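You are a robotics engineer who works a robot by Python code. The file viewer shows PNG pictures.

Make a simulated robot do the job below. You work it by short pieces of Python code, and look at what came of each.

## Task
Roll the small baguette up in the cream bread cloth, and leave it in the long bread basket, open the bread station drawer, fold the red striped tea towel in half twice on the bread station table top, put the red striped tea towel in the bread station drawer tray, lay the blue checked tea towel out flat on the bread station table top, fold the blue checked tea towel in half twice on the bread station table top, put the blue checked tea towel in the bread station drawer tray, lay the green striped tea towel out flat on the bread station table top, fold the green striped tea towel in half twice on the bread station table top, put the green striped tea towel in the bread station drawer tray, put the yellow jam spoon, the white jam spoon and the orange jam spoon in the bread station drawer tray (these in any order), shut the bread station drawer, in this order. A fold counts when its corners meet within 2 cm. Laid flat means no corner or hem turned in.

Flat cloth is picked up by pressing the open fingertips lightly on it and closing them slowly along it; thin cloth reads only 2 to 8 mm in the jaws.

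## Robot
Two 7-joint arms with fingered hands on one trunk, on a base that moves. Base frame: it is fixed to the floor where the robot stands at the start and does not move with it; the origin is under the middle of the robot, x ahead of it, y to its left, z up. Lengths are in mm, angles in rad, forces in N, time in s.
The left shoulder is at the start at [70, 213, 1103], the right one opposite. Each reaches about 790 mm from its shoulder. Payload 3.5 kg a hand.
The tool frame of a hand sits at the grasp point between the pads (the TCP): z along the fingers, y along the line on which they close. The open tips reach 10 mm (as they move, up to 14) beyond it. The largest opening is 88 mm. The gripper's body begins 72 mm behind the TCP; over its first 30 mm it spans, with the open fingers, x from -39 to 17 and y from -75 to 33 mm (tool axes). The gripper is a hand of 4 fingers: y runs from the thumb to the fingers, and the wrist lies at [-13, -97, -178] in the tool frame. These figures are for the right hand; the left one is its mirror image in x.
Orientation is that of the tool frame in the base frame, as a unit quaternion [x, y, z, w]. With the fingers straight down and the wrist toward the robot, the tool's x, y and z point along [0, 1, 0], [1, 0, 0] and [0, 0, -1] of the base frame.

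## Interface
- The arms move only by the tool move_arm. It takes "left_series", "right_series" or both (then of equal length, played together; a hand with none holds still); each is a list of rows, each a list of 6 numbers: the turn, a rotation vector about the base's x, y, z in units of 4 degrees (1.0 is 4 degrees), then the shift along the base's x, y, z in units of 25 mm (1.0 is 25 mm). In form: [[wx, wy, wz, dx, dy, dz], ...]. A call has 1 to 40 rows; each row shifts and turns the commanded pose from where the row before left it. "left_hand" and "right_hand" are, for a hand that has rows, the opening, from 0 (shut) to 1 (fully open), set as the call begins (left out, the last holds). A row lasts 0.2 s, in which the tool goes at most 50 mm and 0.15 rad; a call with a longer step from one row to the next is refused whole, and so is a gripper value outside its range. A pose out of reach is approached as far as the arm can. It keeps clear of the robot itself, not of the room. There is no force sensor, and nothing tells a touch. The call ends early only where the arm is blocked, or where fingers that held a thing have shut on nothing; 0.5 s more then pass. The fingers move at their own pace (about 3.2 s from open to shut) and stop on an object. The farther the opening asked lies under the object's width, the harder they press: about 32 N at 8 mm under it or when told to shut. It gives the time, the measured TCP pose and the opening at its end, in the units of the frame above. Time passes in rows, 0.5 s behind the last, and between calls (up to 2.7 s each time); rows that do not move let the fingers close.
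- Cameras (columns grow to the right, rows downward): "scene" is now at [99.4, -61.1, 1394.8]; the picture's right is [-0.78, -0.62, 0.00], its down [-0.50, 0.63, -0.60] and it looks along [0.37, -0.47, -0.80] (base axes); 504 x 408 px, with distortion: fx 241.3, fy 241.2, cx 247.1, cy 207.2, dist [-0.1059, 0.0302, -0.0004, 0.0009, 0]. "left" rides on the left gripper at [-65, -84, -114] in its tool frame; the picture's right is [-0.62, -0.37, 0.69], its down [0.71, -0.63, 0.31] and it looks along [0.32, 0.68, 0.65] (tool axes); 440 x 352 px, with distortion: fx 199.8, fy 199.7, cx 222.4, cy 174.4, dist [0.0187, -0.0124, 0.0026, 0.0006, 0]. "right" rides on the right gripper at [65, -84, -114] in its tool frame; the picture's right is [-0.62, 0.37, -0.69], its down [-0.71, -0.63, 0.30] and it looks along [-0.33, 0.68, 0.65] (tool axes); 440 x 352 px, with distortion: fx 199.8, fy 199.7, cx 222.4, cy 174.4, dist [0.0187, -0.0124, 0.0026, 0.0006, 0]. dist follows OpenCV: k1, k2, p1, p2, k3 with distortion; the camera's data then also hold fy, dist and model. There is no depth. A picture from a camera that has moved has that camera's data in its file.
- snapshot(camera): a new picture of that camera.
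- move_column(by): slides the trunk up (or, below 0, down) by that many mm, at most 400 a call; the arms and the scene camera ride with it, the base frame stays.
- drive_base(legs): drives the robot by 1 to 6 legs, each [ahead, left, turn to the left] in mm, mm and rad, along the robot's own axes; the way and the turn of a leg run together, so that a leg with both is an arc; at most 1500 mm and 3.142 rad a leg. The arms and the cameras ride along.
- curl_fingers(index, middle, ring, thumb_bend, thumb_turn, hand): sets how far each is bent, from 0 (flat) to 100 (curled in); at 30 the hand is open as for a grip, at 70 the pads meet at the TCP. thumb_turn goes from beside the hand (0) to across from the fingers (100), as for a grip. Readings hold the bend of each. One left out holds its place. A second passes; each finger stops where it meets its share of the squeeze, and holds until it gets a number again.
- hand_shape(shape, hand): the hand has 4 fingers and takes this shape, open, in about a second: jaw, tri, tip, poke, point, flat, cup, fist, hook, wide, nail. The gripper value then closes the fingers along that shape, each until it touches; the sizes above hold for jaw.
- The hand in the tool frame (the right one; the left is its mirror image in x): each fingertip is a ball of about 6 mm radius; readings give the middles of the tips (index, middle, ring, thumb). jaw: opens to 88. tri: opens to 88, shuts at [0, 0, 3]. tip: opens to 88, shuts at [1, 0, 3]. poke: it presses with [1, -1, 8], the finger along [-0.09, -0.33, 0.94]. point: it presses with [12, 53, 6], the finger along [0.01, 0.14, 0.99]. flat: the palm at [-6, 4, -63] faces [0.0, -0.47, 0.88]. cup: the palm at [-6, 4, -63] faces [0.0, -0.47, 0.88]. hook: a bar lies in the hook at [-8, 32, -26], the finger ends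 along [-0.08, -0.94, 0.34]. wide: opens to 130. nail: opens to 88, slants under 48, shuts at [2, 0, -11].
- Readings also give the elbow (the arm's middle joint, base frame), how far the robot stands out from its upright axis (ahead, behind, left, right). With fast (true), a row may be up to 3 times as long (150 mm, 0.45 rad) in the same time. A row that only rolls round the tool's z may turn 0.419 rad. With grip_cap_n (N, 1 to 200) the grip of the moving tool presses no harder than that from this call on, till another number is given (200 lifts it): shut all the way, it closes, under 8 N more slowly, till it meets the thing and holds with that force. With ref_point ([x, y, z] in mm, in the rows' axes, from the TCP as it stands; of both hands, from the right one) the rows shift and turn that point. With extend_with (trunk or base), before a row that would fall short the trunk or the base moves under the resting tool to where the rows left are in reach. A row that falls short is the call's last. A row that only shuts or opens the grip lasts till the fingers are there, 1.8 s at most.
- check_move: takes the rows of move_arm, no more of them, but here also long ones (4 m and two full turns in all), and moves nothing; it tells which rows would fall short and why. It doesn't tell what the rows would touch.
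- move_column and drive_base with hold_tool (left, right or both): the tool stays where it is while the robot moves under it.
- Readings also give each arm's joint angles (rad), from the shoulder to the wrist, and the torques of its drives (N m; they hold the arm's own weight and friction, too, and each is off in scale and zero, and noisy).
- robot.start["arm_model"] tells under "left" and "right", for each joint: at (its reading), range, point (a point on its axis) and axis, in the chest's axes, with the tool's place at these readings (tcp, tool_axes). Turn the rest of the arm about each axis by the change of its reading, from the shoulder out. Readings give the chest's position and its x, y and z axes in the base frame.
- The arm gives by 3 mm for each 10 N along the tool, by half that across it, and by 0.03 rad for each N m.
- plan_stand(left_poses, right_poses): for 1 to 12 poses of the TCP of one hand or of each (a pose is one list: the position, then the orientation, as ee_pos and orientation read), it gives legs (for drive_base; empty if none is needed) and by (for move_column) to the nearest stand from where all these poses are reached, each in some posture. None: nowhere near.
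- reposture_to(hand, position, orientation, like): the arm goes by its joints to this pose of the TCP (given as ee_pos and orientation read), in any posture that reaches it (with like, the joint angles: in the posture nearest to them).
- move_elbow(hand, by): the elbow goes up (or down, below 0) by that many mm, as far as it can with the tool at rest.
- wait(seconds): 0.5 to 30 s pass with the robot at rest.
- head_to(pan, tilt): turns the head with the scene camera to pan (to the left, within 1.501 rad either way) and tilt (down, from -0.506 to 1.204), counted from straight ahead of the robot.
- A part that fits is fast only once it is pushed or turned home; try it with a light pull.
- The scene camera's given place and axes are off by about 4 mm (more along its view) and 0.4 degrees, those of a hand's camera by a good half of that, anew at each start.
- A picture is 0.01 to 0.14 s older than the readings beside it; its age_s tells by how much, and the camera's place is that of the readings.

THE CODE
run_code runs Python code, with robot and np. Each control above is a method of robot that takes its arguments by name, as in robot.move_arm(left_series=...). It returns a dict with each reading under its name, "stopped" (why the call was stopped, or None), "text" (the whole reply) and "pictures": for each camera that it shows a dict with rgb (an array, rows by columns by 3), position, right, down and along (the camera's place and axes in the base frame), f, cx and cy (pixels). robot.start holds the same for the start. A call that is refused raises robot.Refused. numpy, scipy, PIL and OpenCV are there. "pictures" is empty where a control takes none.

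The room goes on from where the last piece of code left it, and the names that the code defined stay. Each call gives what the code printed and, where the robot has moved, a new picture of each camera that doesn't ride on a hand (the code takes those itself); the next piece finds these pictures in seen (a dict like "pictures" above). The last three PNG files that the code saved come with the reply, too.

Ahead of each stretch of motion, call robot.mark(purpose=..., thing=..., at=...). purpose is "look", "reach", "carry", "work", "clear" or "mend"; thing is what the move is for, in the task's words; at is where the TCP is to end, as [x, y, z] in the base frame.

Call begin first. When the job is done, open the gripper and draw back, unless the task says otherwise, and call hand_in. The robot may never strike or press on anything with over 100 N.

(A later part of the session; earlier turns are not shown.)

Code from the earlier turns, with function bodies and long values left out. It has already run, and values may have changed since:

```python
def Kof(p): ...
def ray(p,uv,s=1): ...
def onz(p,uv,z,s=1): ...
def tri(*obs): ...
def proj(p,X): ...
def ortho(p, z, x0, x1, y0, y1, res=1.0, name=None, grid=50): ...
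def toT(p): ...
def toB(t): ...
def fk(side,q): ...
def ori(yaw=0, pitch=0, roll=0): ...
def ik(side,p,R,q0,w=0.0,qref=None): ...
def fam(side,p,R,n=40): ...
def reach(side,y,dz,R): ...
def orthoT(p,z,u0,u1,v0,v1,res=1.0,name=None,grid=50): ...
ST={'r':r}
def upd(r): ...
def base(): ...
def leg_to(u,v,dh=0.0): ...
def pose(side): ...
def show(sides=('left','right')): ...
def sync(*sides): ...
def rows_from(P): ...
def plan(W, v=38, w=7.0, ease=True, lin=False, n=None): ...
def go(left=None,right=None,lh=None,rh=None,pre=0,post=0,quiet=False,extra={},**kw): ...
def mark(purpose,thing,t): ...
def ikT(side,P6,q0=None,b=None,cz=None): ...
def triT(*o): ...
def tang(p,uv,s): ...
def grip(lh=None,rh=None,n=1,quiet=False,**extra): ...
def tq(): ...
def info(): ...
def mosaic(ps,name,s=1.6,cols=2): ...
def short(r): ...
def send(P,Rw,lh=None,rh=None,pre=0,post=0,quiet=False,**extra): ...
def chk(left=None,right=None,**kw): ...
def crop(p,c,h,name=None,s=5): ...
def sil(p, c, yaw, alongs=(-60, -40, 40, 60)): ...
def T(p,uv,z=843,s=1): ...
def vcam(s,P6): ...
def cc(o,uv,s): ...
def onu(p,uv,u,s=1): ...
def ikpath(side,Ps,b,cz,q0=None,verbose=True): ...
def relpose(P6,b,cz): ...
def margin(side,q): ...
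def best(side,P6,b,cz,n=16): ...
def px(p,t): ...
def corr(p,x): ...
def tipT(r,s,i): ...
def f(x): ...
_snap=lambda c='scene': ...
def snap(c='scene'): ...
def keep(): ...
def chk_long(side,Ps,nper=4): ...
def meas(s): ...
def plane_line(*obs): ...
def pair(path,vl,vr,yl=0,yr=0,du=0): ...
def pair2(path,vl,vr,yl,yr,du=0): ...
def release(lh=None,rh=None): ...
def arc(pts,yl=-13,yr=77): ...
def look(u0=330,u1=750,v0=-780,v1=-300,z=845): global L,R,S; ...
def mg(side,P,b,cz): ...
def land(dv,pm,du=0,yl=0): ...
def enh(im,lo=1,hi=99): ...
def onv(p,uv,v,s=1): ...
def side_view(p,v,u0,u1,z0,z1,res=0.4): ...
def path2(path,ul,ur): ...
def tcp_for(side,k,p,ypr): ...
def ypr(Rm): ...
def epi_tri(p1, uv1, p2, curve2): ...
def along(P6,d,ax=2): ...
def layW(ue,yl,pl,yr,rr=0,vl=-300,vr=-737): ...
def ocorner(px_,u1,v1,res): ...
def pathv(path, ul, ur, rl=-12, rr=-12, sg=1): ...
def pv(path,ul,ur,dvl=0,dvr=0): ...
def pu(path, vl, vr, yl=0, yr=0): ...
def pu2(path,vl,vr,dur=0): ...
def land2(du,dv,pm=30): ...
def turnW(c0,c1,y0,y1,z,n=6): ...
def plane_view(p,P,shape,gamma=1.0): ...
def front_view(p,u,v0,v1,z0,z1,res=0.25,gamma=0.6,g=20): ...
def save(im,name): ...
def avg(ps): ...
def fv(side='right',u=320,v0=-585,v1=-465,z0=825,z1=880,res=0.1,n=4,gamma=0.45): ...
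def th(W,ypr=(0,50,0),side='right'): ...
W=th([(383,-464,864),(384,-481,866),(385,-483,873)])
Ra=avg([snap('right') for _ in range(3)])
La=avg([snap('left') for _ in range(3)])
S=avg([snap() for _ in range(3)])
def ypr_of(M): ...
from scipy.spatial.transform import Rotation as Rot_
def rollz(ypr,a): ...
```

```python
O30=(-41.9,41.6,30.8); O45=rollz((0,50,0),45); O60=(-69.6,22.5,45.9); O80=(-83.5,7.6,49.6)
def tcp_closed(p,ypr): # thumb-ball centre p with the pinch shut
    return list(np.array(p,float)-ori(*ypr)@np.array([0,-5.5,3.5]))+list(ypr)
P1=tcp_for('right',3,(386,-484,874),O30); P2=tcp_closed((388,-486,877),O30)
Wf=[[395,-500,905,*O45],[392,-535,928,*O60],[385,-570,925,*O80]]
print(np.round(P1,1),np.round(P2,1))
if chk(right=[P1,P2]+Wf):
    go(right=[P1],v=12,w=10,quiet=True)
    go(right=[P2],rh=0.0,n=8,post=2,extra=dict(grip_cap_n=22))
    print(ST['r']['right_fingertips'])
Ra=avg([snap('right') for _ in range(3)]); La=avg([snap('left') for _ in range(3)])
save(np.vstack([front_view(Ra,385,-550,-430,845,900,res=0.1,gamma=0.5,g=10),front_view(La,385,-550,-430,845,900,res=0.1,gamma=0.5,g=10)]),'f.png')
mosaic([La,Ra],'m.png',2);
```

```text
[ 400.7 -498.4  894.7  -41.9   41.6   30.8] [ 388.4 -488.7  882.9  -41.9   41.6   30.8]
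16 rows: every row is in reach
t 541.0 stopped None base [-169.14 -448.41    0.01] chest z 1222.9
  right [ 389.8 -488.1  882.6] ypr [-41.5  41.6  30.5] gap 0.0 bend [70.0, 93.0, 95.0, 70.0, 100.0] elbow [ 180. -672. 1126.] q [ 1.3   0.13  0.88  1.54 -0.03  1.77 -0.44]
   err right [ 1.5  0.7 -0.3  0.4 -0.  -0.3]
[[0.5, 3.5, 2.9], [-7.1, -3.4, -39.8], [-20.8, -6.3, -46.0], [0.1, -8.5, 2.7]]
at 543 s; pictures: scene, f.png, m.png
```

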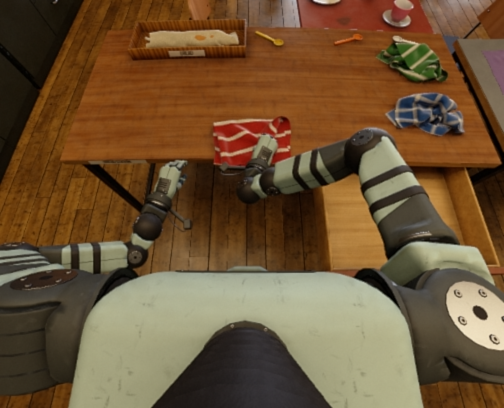

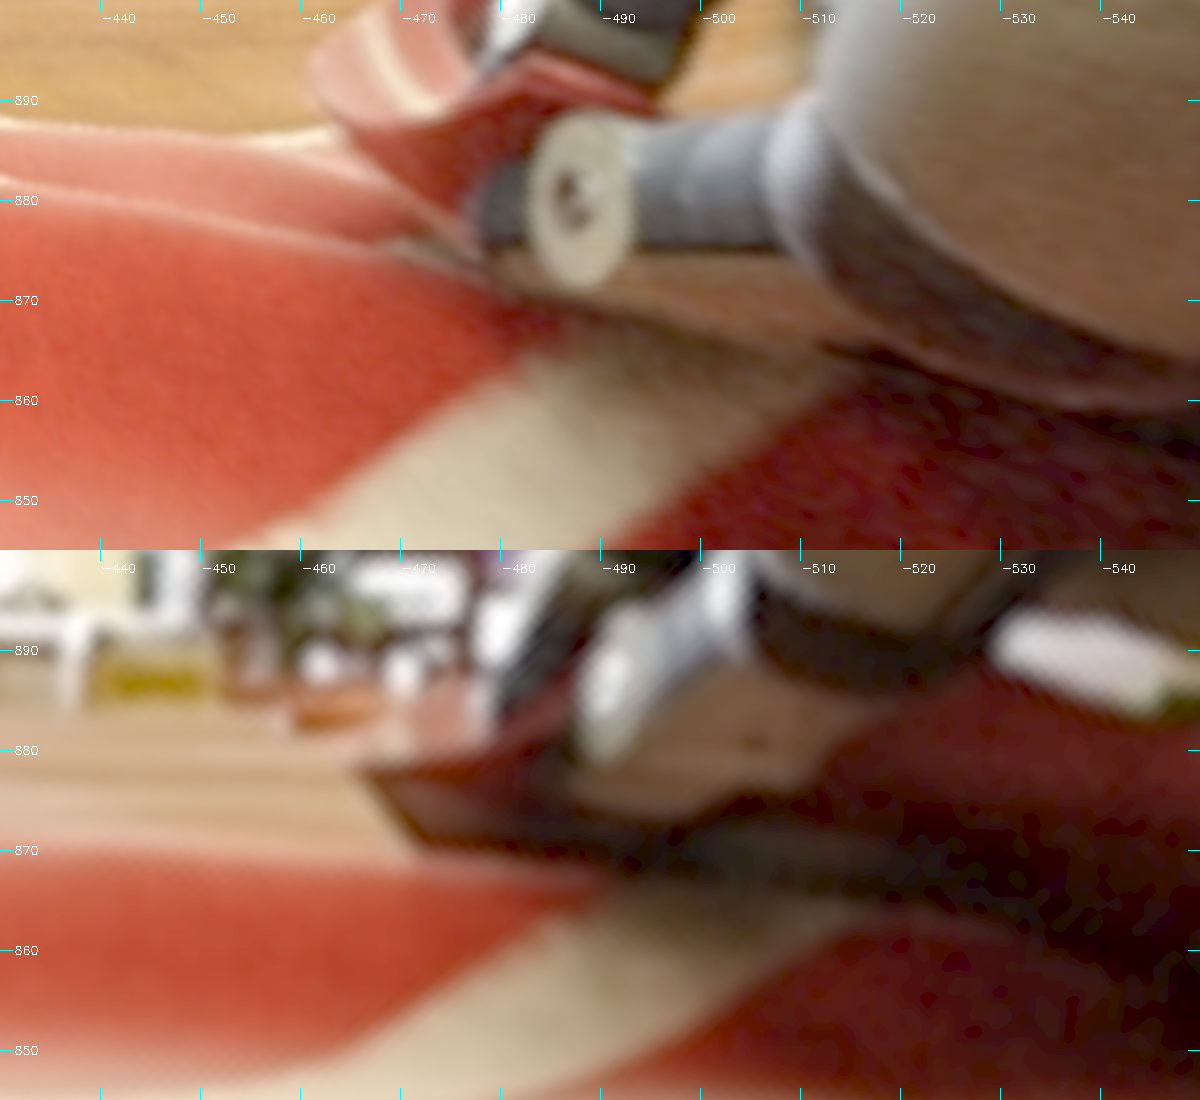

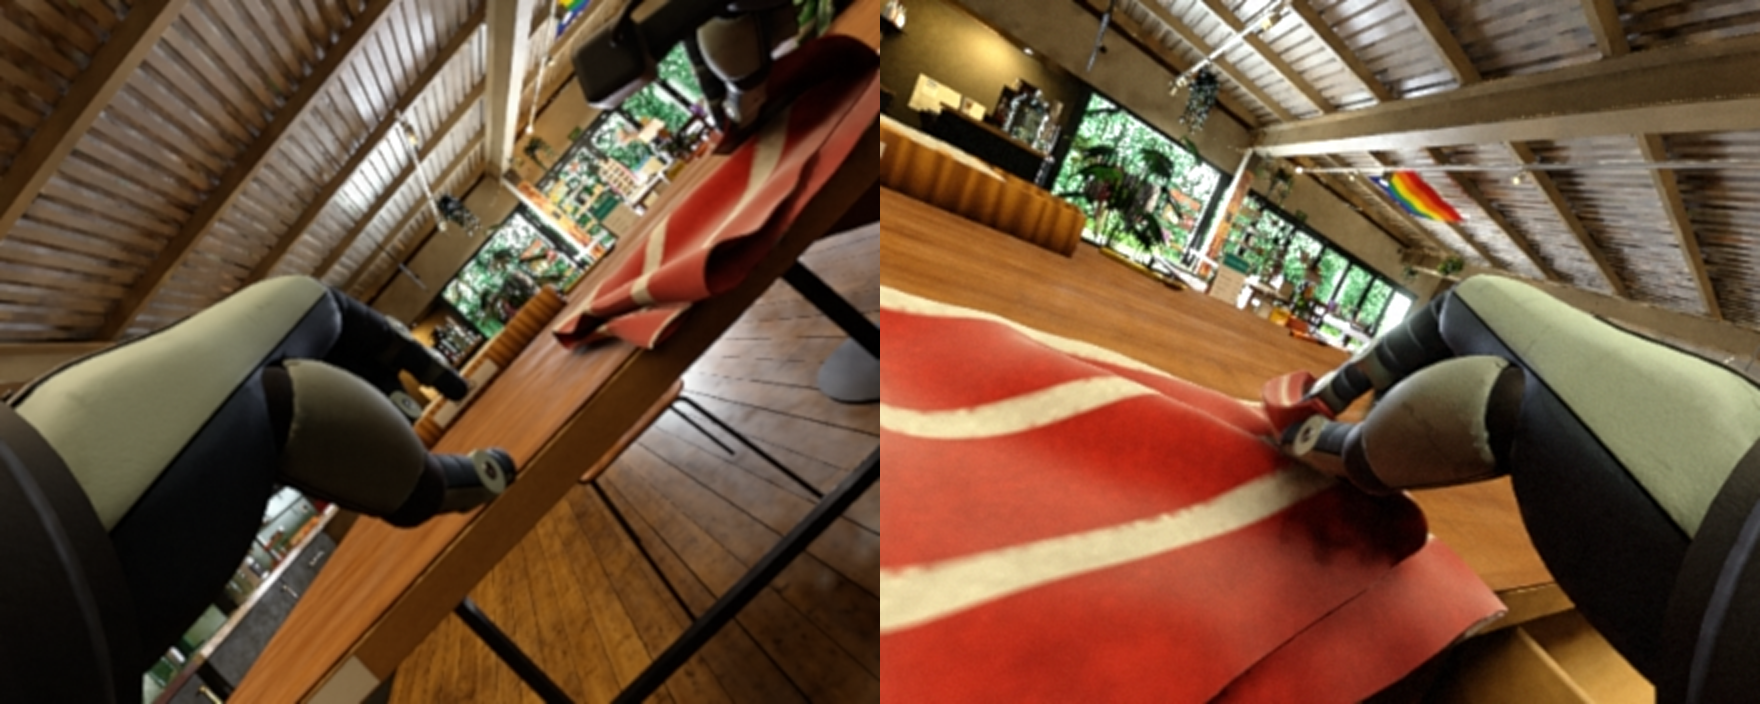

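```python
mark('work','red striped tea towel',[385,-570,925])
go(right=Wf,v=18,w=12,pre=2)
print(ST['r']['right_fingertips'])
look(280,560,-650,-280,850)
```

```text
t 545.7 stopped None base [-169.14 -448.41    0.01] chest z 1222.9
  right [ 386.7 -570.   924.4] ypr [-83.7   7.6  49.8] gap 0.6 bend [78.0, 100.0, 100.0, 85.0, 100.0] elbow [ 150. -748. 1092.] q [ 1.11  0.41  1.38  1.71 -0.35  1.94 -0.41]
   err right [ 1.7 -0.  -0.6 -0.2 -0.   0.2]
[[5.1, -16.3, -5.8], [-7.0, 0.3, -48.7], [-20.7, -4.1, -54.9], [-6.4, 8.8, -3.5]]
at 546 s; pictures: scene, m.png, o1.png
```

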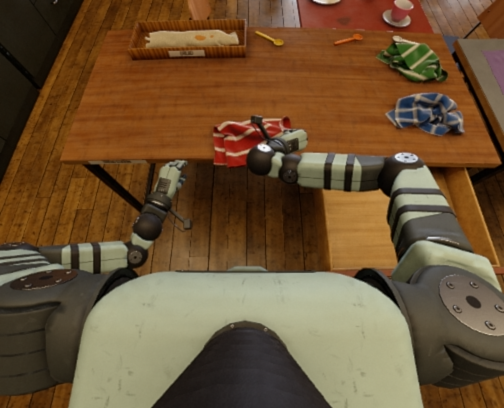

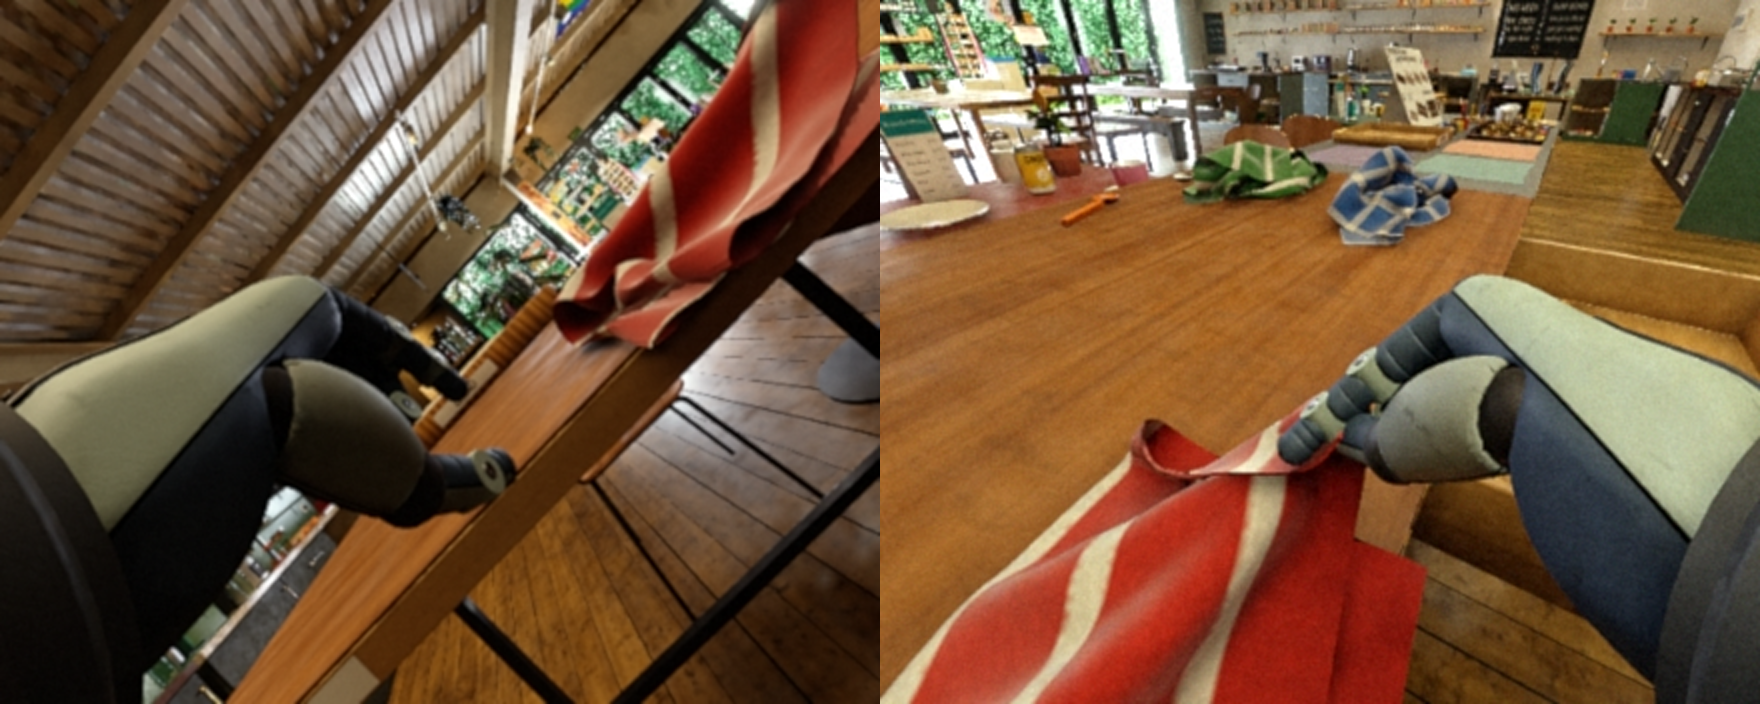

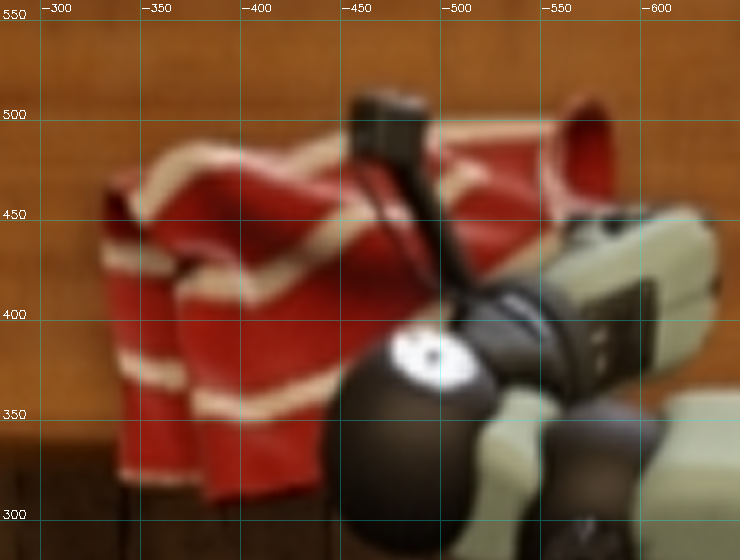

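```python
Ra=avg([snap('right') for _ in range(4)])
im=orthoT(Ra,845,290,520,-640,-440,0.2,'o1.png',20)
print(toT(Ra['position']))
La=avg([snap('left') for _ in range(3)])
save(front_view(La,330,-620,-320,820,940,res=0.25,gamma=0.5),'f.png')
```

```text
[ 331.18 -476.   1034.6 ]
at 546 s; pictures: o1.png, f.png
```

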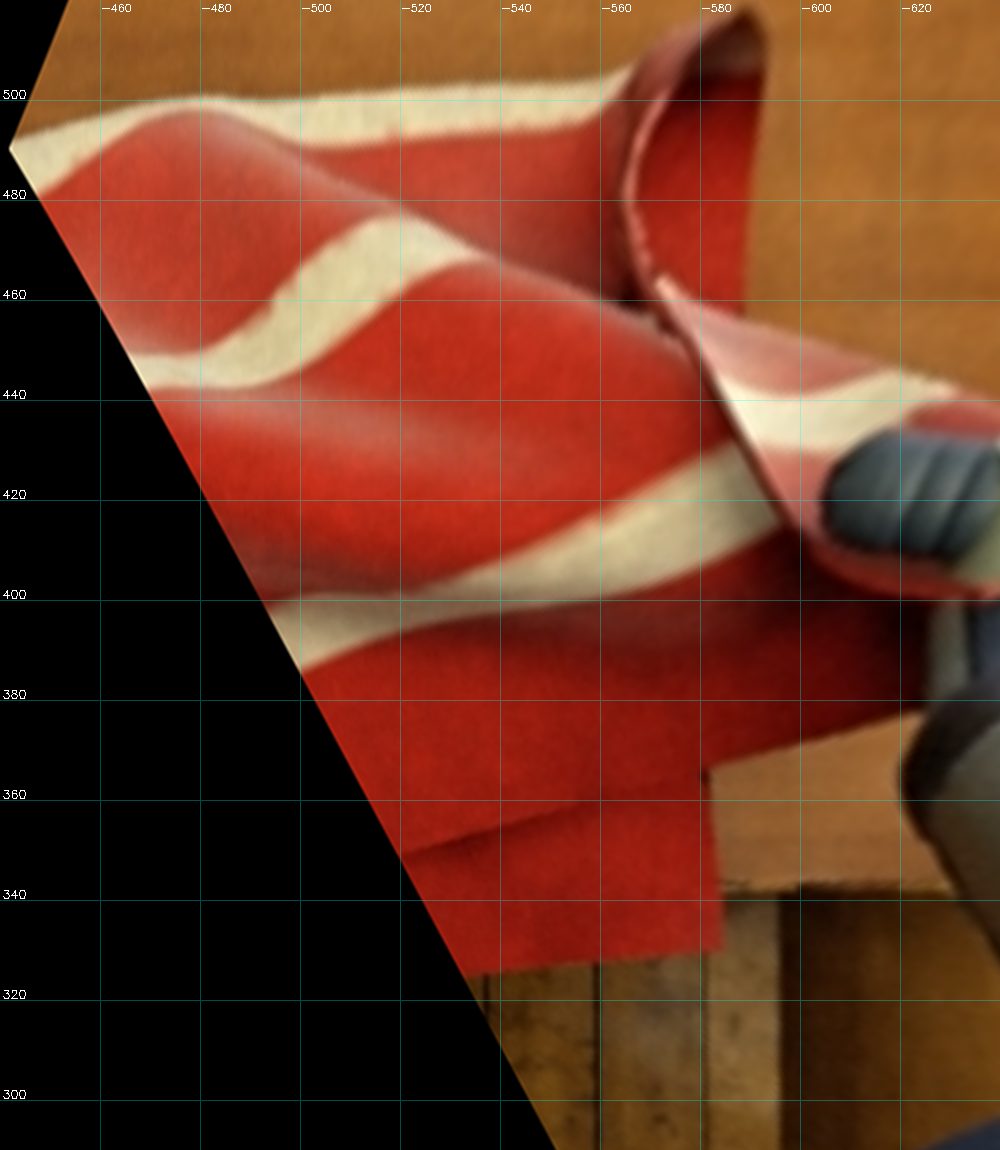

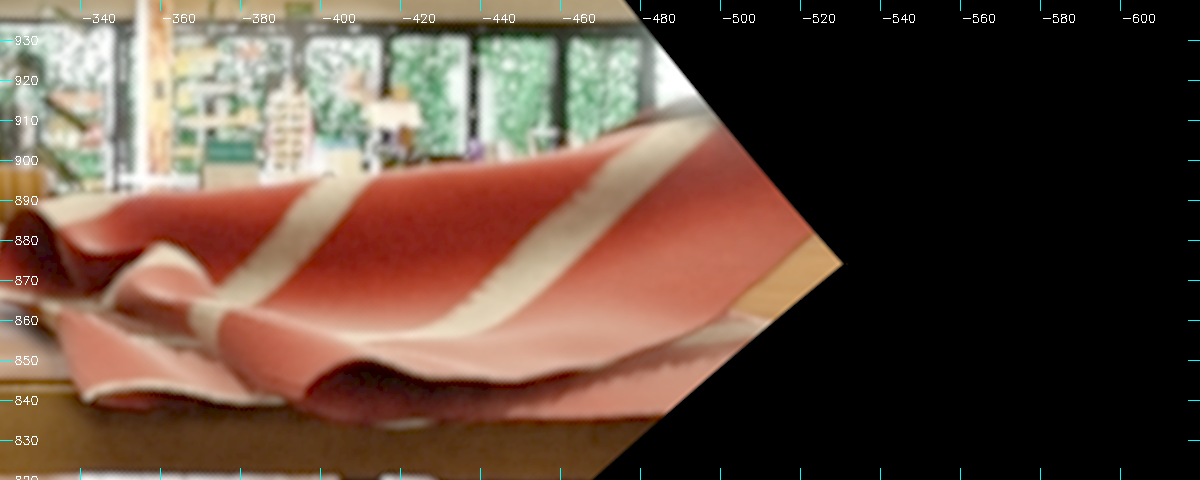

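```python
mark('reach','red striped tea towel',[305,-405,871])
OL=(-12,50,0)
upd(robot.move_arm(left_series=[[0.]*6],left_hand=0.5)) if False else None
Wl=[[285,-330,880,-14,49,0],[305,-403,872,*OL]]
Wr=[[386,-558,924,-82,7,45],[387,-548,922,-80,6,38]]
if chk(left=Wl,right=Wr):
    go(left=Wl,right=Wr,lh=0.5,v=22,post=1)
print(ST['r']['left_fingertips'])
La=avg([snap('left') for _ in range(3)])
print(toT(La['position']))
save(front_view(La,315,-470,-330,820,890,res=0.12,gamma=0.5,g=10),'f.png')
S=avg([snap() for _ in range(3)]); orthoT(S,850,280,540,-640,-300,0.4,'o1.png',20);
```

```text
5 rows: every row is in reach
t 547.9 stopped None base [-169.14 -448.41    0.01] chest z 1223.2
  left [ 306.1 -403.9  872. ] ypr [-11.9  49.8  -0. ] gap 44.1 bend [49.0, 93.0, 95.0, 50.0, 100.0] elbow [  13. -121.  974.] q [ 0.44  0.48  1.55  1.77 -1.23  0.39 -2.75]
  right [ 389.  -548.2  921.5] ypr [-80.2   5.9  38.2] gap 0.0 bend [79.0, 100.0, 100.0, 87.0, 100.0] elbow [ 141. -732. 1067.] q [ 0.99  0.35  1.63  1.66 -0.34  1.95 -0.71]
   err left [ 1.1 -0.9 -0.   0.1 -0.2 -0. ]
   err right [ 2.  -0.2 -0.5 -0.2 -0.1  0.2]
[[-0.4, 28.5, 4.2], [6.7, -2.8, -38.5], [21.2, -6.4, -46.8], [0.8, -28.9, 2.9]]
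[ 154.12 -438.11  881.7 ]
at 548 s; pictures: scene, f.png, o1.png
```

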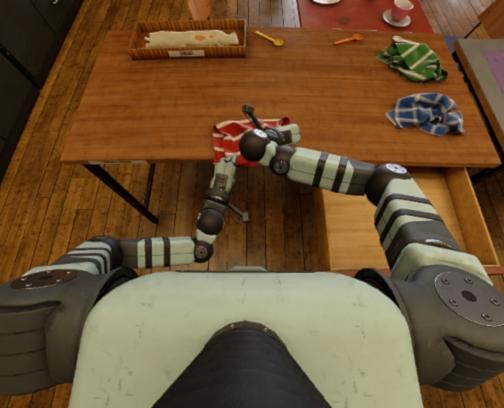

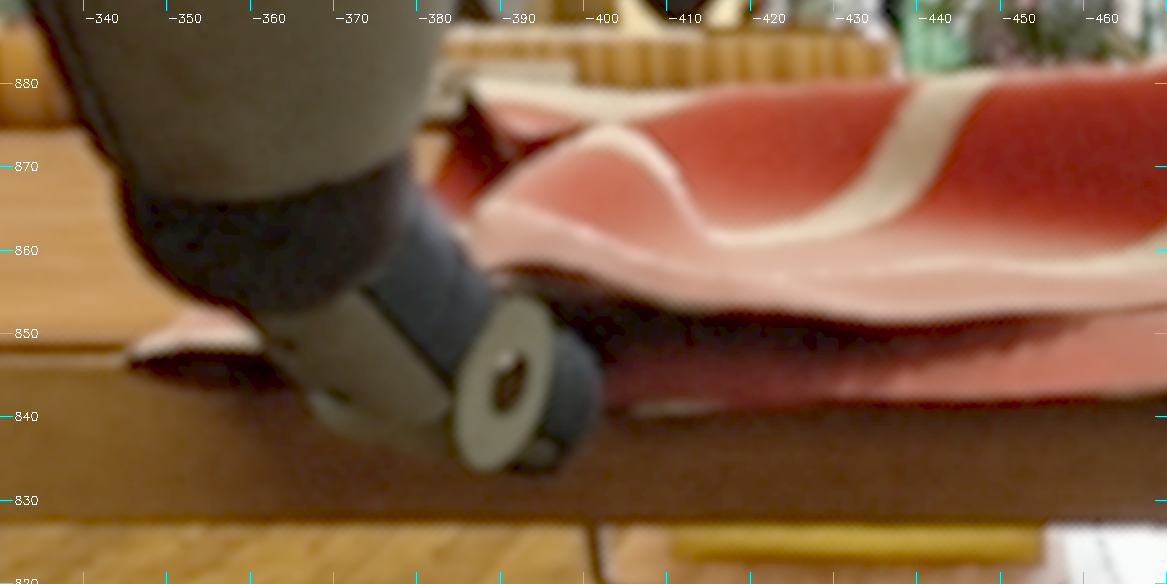

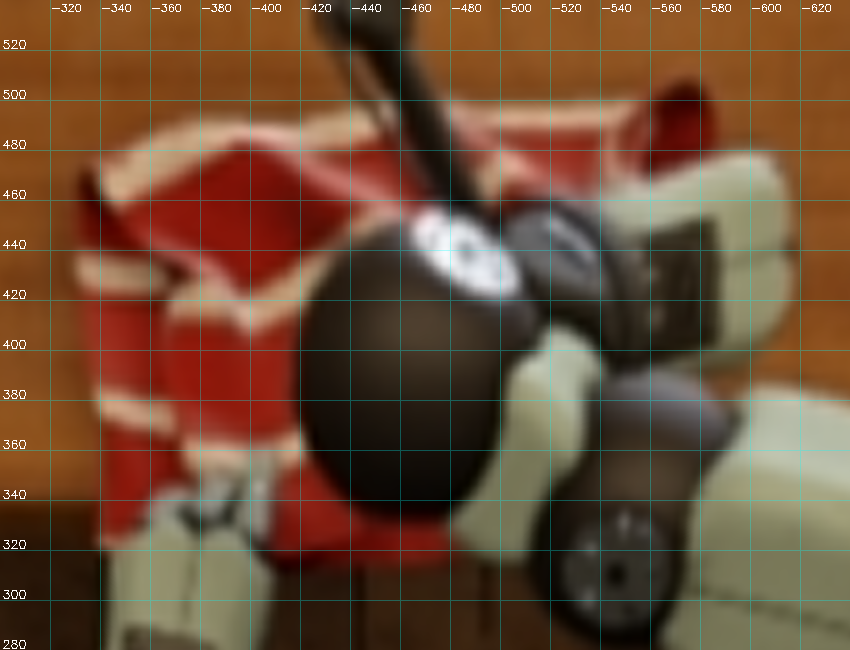

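```python
Wl=[[308,-440,874,*OL]]
Wr=[[398,-556,948,-80,6,38]]
if chk(left=Wl,right=Wr):
    go(left=Wl,right=Wr,v=12)
La=avg([snap('left') for _ in range(3)])
print(toT(La['position']))
save(front_view(La,322,-520,-360,820,900,res=0.14,gamma=0.5,g=10),'f.png')
S=avg([snap() for _ in range(3)]); orthoT(S,850,280,540,-640,-300,0.4,'o1.png',20);
```

```text
1 rows: every row is in reach
t 550.0 stopped None base [-169.14 -448.41    0.01] chest z 1222.9
  left [ 308.4 -440.1  872.8] ypr [-12.   49.9   0.1] gap 44.1 bend [49.0, 93.0, 95.0, 50.0, 100.0] elbow [  17. -154.  963.] q [ 0.43  0.36  1.57  1.7  -1.23  0.4  -2.8 ]
  right [ 399.2 -555.9  947.8] ypr [-80.2   5.9  38.2] gap 0.0 bend [79.0, 100.0, 100.0, 87.0, 100.0] elbow [ 145. -737. 1074.] q [ 1.01  0.37  1.69  1.68 -0.34  1.97 -0.78]
   err left [ 0.4 -0.1 -1.2  0.  -0.1  0.1]
   err right [ 1.2  0.1 -0.2 -0.2 -0.1  0.2]
[ 156.44 -474.05  882.8 ]
at 550 s; pictures: scene, f.png, o1.png
```

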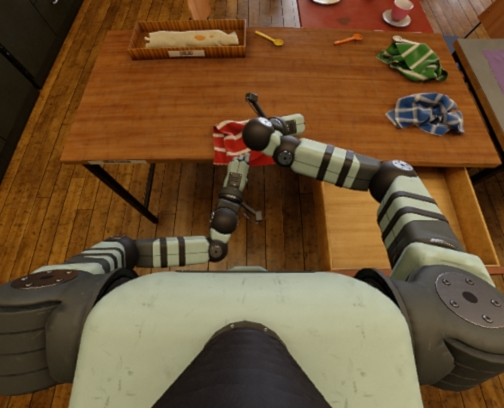

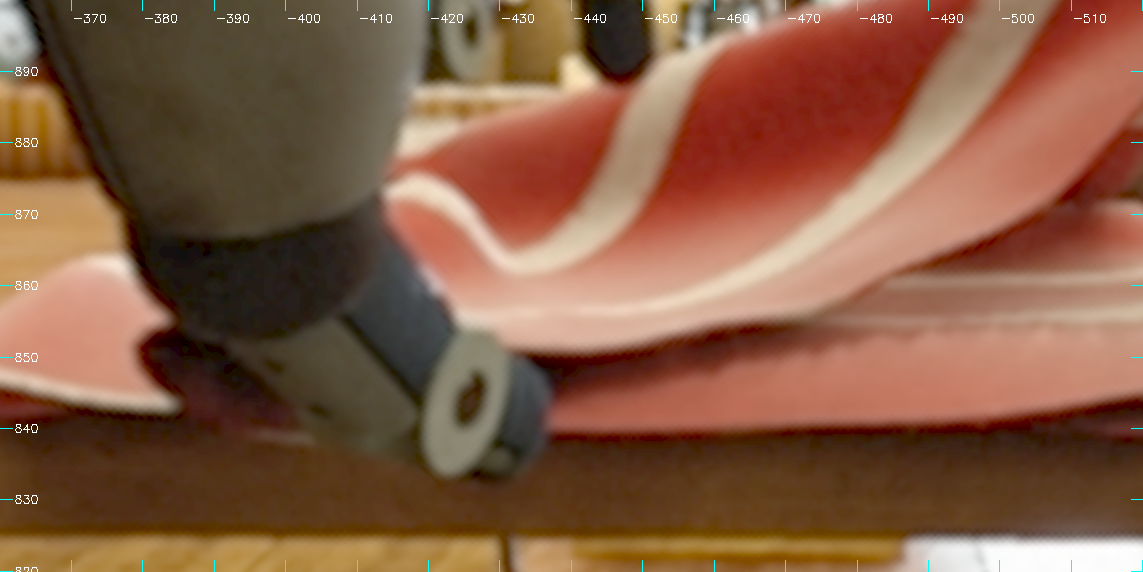

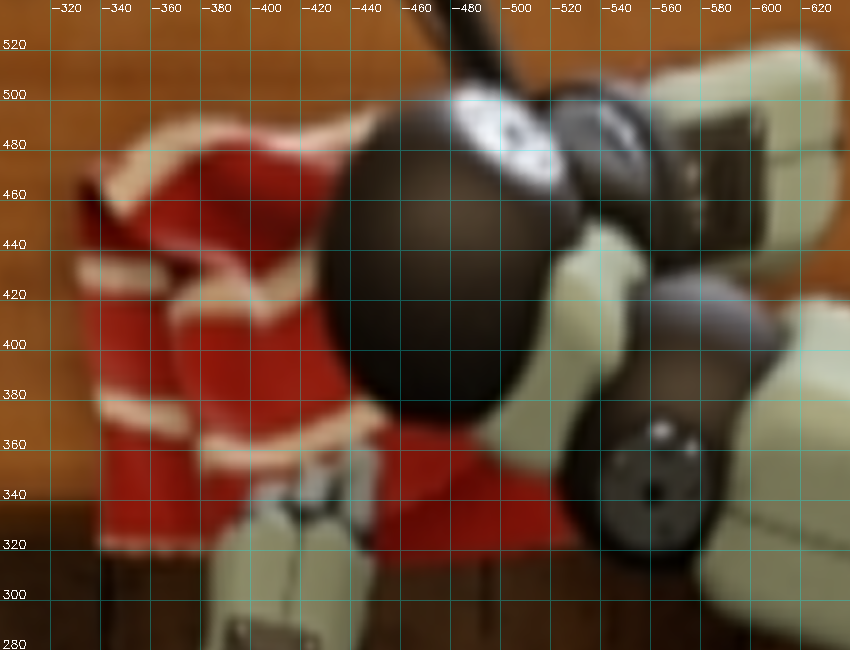

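```python
W=th([(296,-400,848.5),(314,-396,848.5),(329,-396,854)],OL,'left')
if chk(left=W):
    go(left=W,v=12)
La=avg([snap('left') for _ in range(3)])
print(toT(La['position']))
save(front_view(La,325,-490,-330,820,900,res=0.14,gamma=0.5,g=10),'f.png')
S=avg([snap() for _ in range(3)]); orthoT(S,850,280,540,-640,-300,0.4,'o1.png',20);
```

```text
3 rows: every row is in reach
t 551.9 stopped None base [-169.14 -448.41    0.01] chest z 1223.2
  left [ 345.1 -399.7  877.4] ypr [-11.9  49.8  -0. ] gap 44.1 bend [49.0, 93.0, 95.0, 50.0, 100.0] elbow [  30. -121.  983.] q [ 0.5   0.48  1.61  1.7  -1.11  0.43 -2.65]
   err left [ 0.3  0.5 -0.6  0.1 -0.2 -0. ]
[ 193.38 -433.89  887.3 ]
at 552 s; pictures: scene, f.png, o1.png
```

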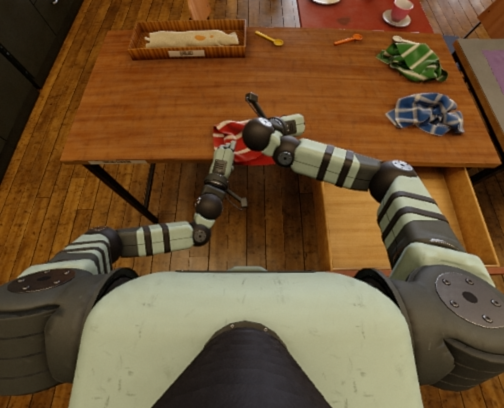

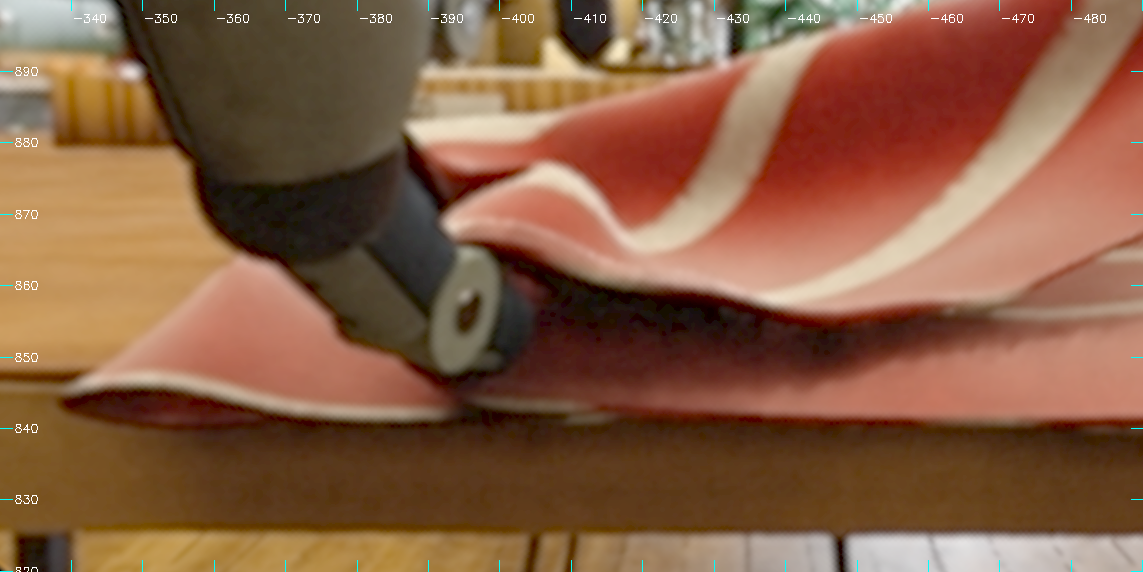

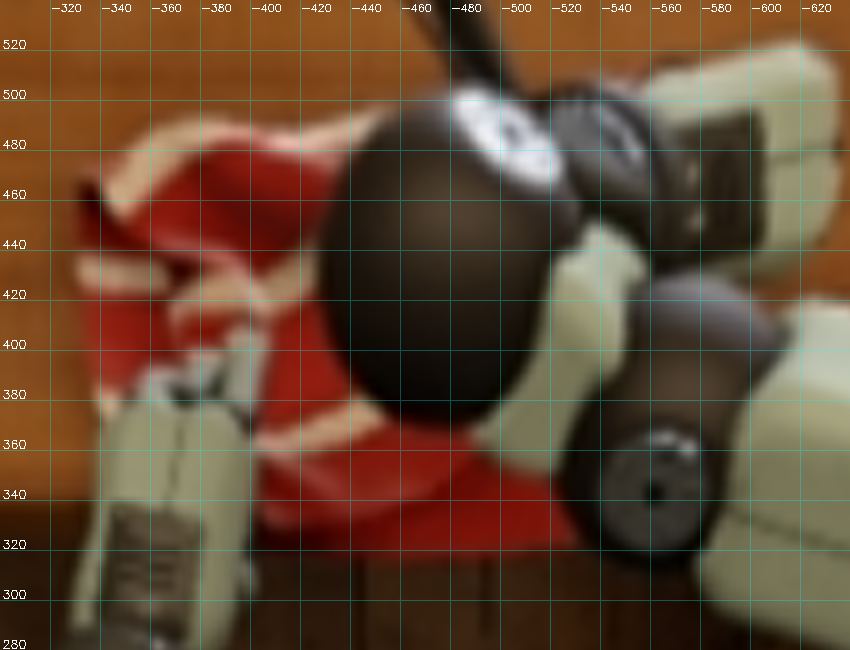

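```python
P1=tcp_for('left',3,(335,-398,855),OL); P2=tcp_closed((338,-398,859),OL)
go(left=[P1],v=8,quiet=True)
go(left=[P2],lh=0.0,n=8,post=3,extra=dict(grip_cap_n=9))
grip(lh=0.0,grip_cap_n=9)
La=avg([snap('left') for _ in range(3)])
a=front_view(La,335,-490,-330,825,900,res=0.14,gamma=0.5,g=10)
mark('work','red striped tea towel',[338,-355,880])
Wl=[[341,-382,878,*OL],[341,-356,882,*OL]]
Wr=[[392,-546,940,-80,6,38],[385,-532,930,-80,6,38]]
if chk(left=Wl,right=Wr,v=10):
    go(left=Wl,right=Wr,v=10)
print(ST['r']['left_fingertips'])
La=avg([snap('left') for _ in range(3)])
save(np.vstack([a,front_view(La,335,-470,-310,825,900,res=0.14,gamma=0.5,g=10)]),'f.png')
S=avg([snap() for _ in range(3)]); orthoT(S,850,280,540,-640,-300,0.4,'o1.png',20);
```

```text
t 555.3 stopped None base [-169.14 -448.41    0.01] chest z 1223.2
  left [ 339.7 -398.7  864.2] ypr [-11.9  49.8  -0. ] gap 0.0 bend [70.0, 97.0, 98.0, 70.0, 100.0] elbow [  27. -123.  980.] q [ 0.49  0.47  1.59  1.66 -1.12  0.4  -2.62]
   err left [ 0.9 -0.5 -1.3  0.1 -0.2 -0. ]
t 556.2 stopped None base [-169.14 -448.41    0.01] chest z 1223.2
  left [ 339.8 -398.7  864.2] ypr [-11.9  49.8  -0. ] gap 0.0 bend [70.0, 100.0, 100.0, 70.0, 100.0] elbow [  27. -123.  980.] q [ 0.49  0.47  1.59  1.66 -1.12  0.4  -2.62]
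   tips [[-1.3, 3.4, 3.5], [6.5, -2.9, -49.1], [21.5, -4.4, -55.1], [-0.5, -7.9, 4.0]] err [ 1.  -0.5 -1.3  0.1 -0.2 -0. ]
6 rows: every row is in reach
t 560.0 stopped None base [-169.14 -448.41    0.01] chest z 1223.2
  left [ 341.9 -355.5  880.6] ypr [-11.9  49.8  -0. ] gap 0.0 bend [69.0, 100.0, 100.0, 70.0, 100.0] elbow [ 21. -83. 999.] q [ 0.5   0.62  1.6   1.78 -1.08  0.4  -2.58]
  right [ 386.6 -531.8  929.6] ypr [-80.2   6.   38.2] gap 0.0 bend [79.0, 100.0, 100.0, 87.0, 100.0] elbow [ 146. -718. 1069.] q [ 1.    0.31  1.63  1.64 -0.34  1.98 -0.71]
   err left [ 0.9  0.5 -1.4  0.1 -0.2 -0. ]
   err right [ 1.6  0.2 -0.4 -0.2  0.   0.2]
[[-1.0, 3.8, 2.8], [6.5, -2.9, -49.1], [21.5, -4.4, -55.1], [1.3, -8.2, 3.2]]
at 563 s; pictures: scene, f.png, o1.png
```

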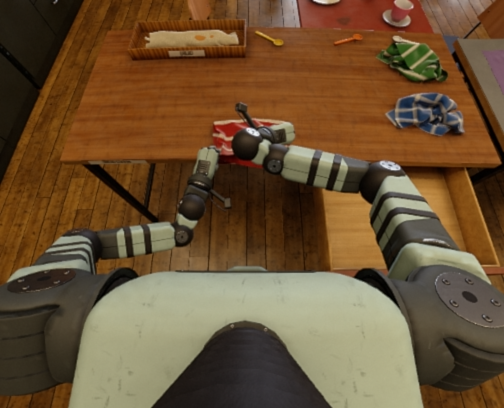

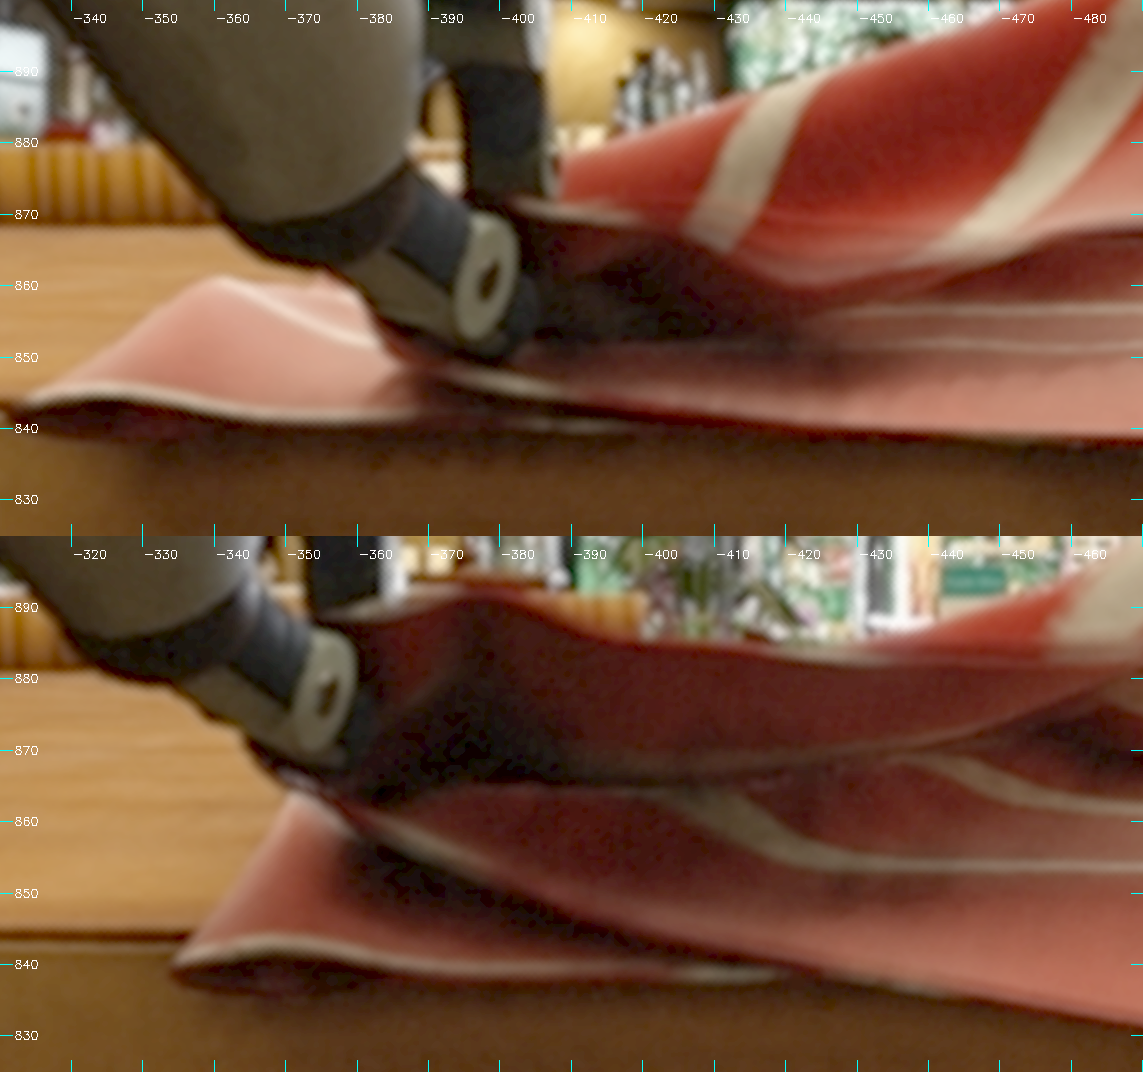

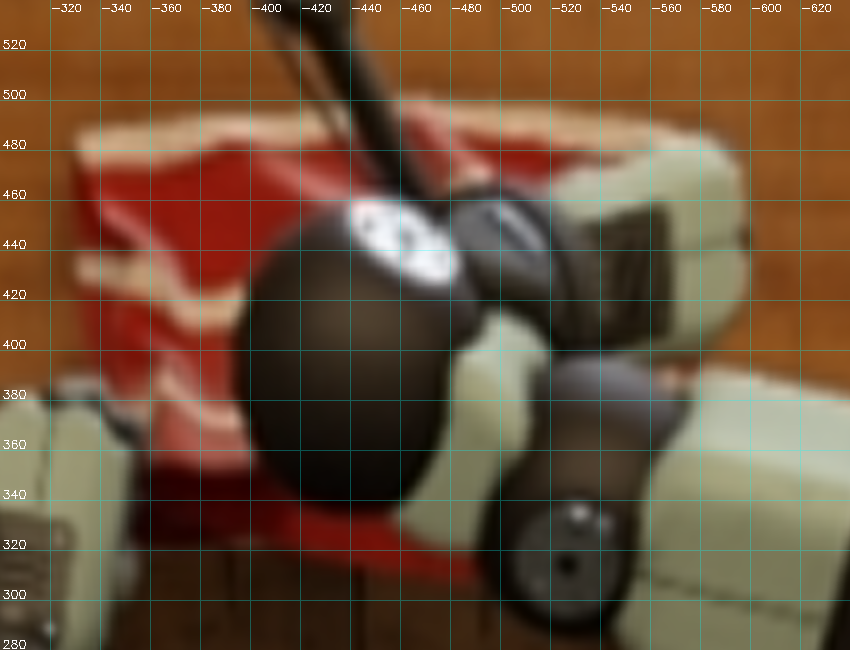

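```python
Ra=avg([snap('right') for _ in range(4)])
im=orthoT(Ra,845,290,520,-640,-440,0.25,'o1.png',20)
print(toT(Ra['position']))
mosaic([La,Ra],'m.png',2);
```

```text
[ 350.91 -440.17 1049.1 ]
at 564 s; pictures: o1.png, m.png
```

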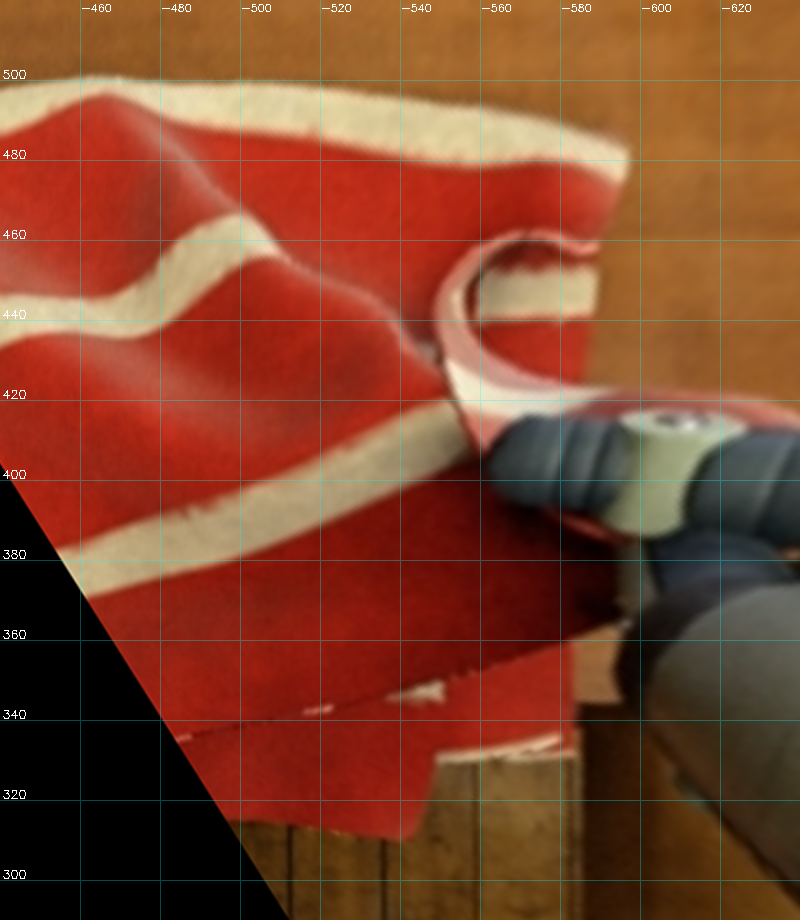

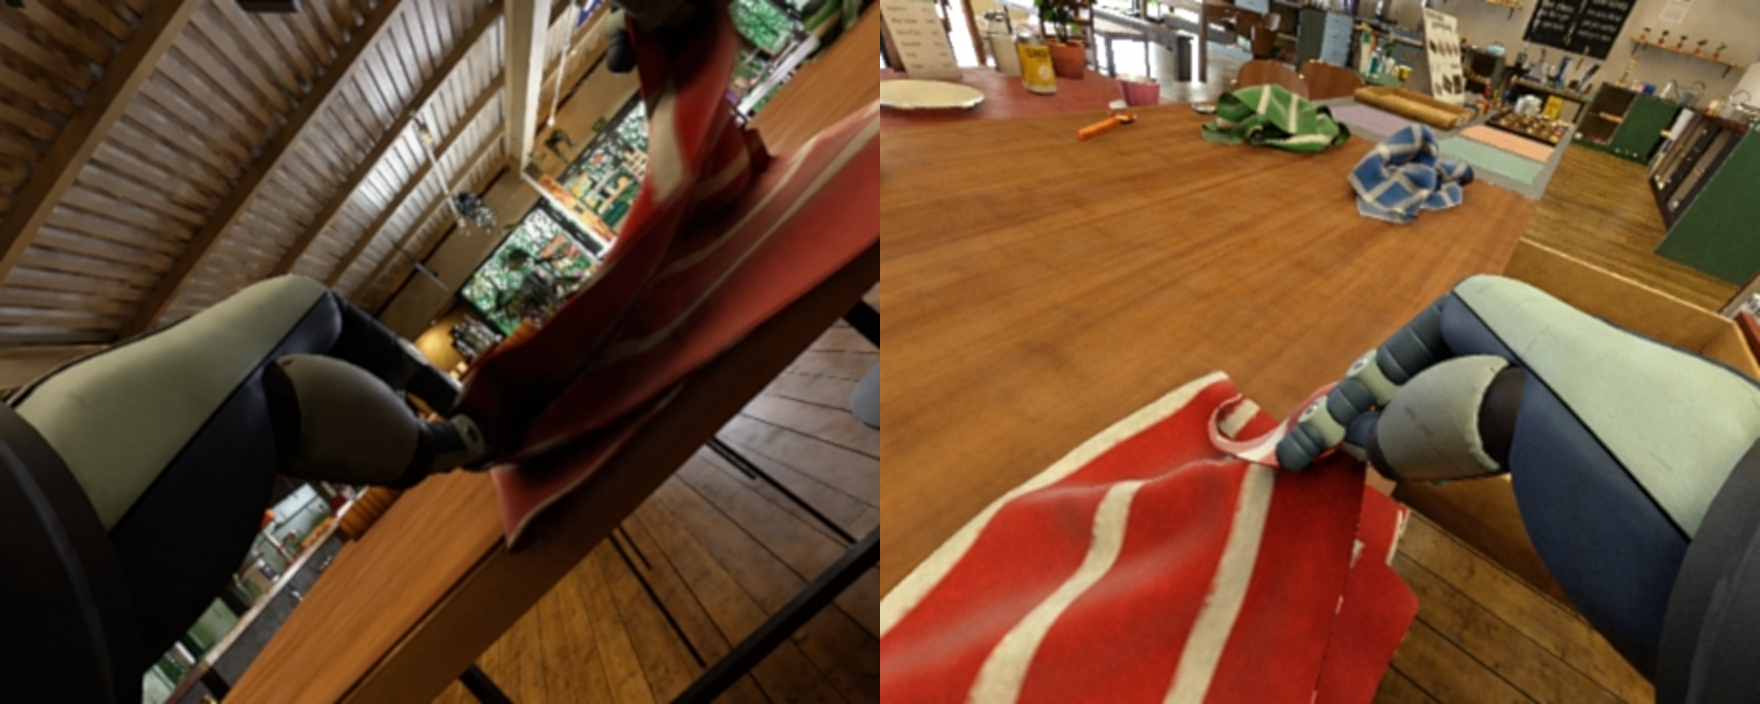

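```python
mark('mend','red striped tea towel',[310,-420,885])
go(left=[[338,-362,871,*OL]],right=[[398,-552,948,-80,6,38]],v=12,quiet=True)
P=tcp_for('left',3,(337,-362,865),OL)
go(left=[[348,-365,884,*OL]],lh=0.45,n=6,post=1,quiet=True)
go(left=[[322,-362,881,*OL],[310,-410,885,*OL]],v=15)
La=avg([snap('left') for _ in range(3)])
print(toT(La['position']),ST['r']['left_fingertips'])
save(front_view(La,335,-520,-320,820,910,res=0.17,gamma=0.5,g=10),'f.png')
S=avg([snap() for _ in range(3)]); orthoT(S,860,280,540,-640,-300,0.4,'o1.png',20);
```

```text
t 569.1 stopped None base [-169.14 -448.41    0.01] chest z 1222.7
  left [ 310.9 -410.   883.6] ypr [-12.   49.9   0.1] gap 39.3 bend [51.0, 93.0, 95.0, 51.0, 100.0] elbow [  18. -124.  974.] q [ 0.45  0.47  1.56  1.8  -1.22  0.42 -2.78]
   err left [ 0.9  0.  -1.4  0.  -0.1  0.1]
[ 158.72 -444.11  893.6 ] [[-0.4, 25.4, 3.9], [6.9, -2.7, -38.8], [21.1, -5.5, -44.7], [-0.2, -25.6, 2.0]]
at 569 s; pictures: scene, f.png, o1.png
```

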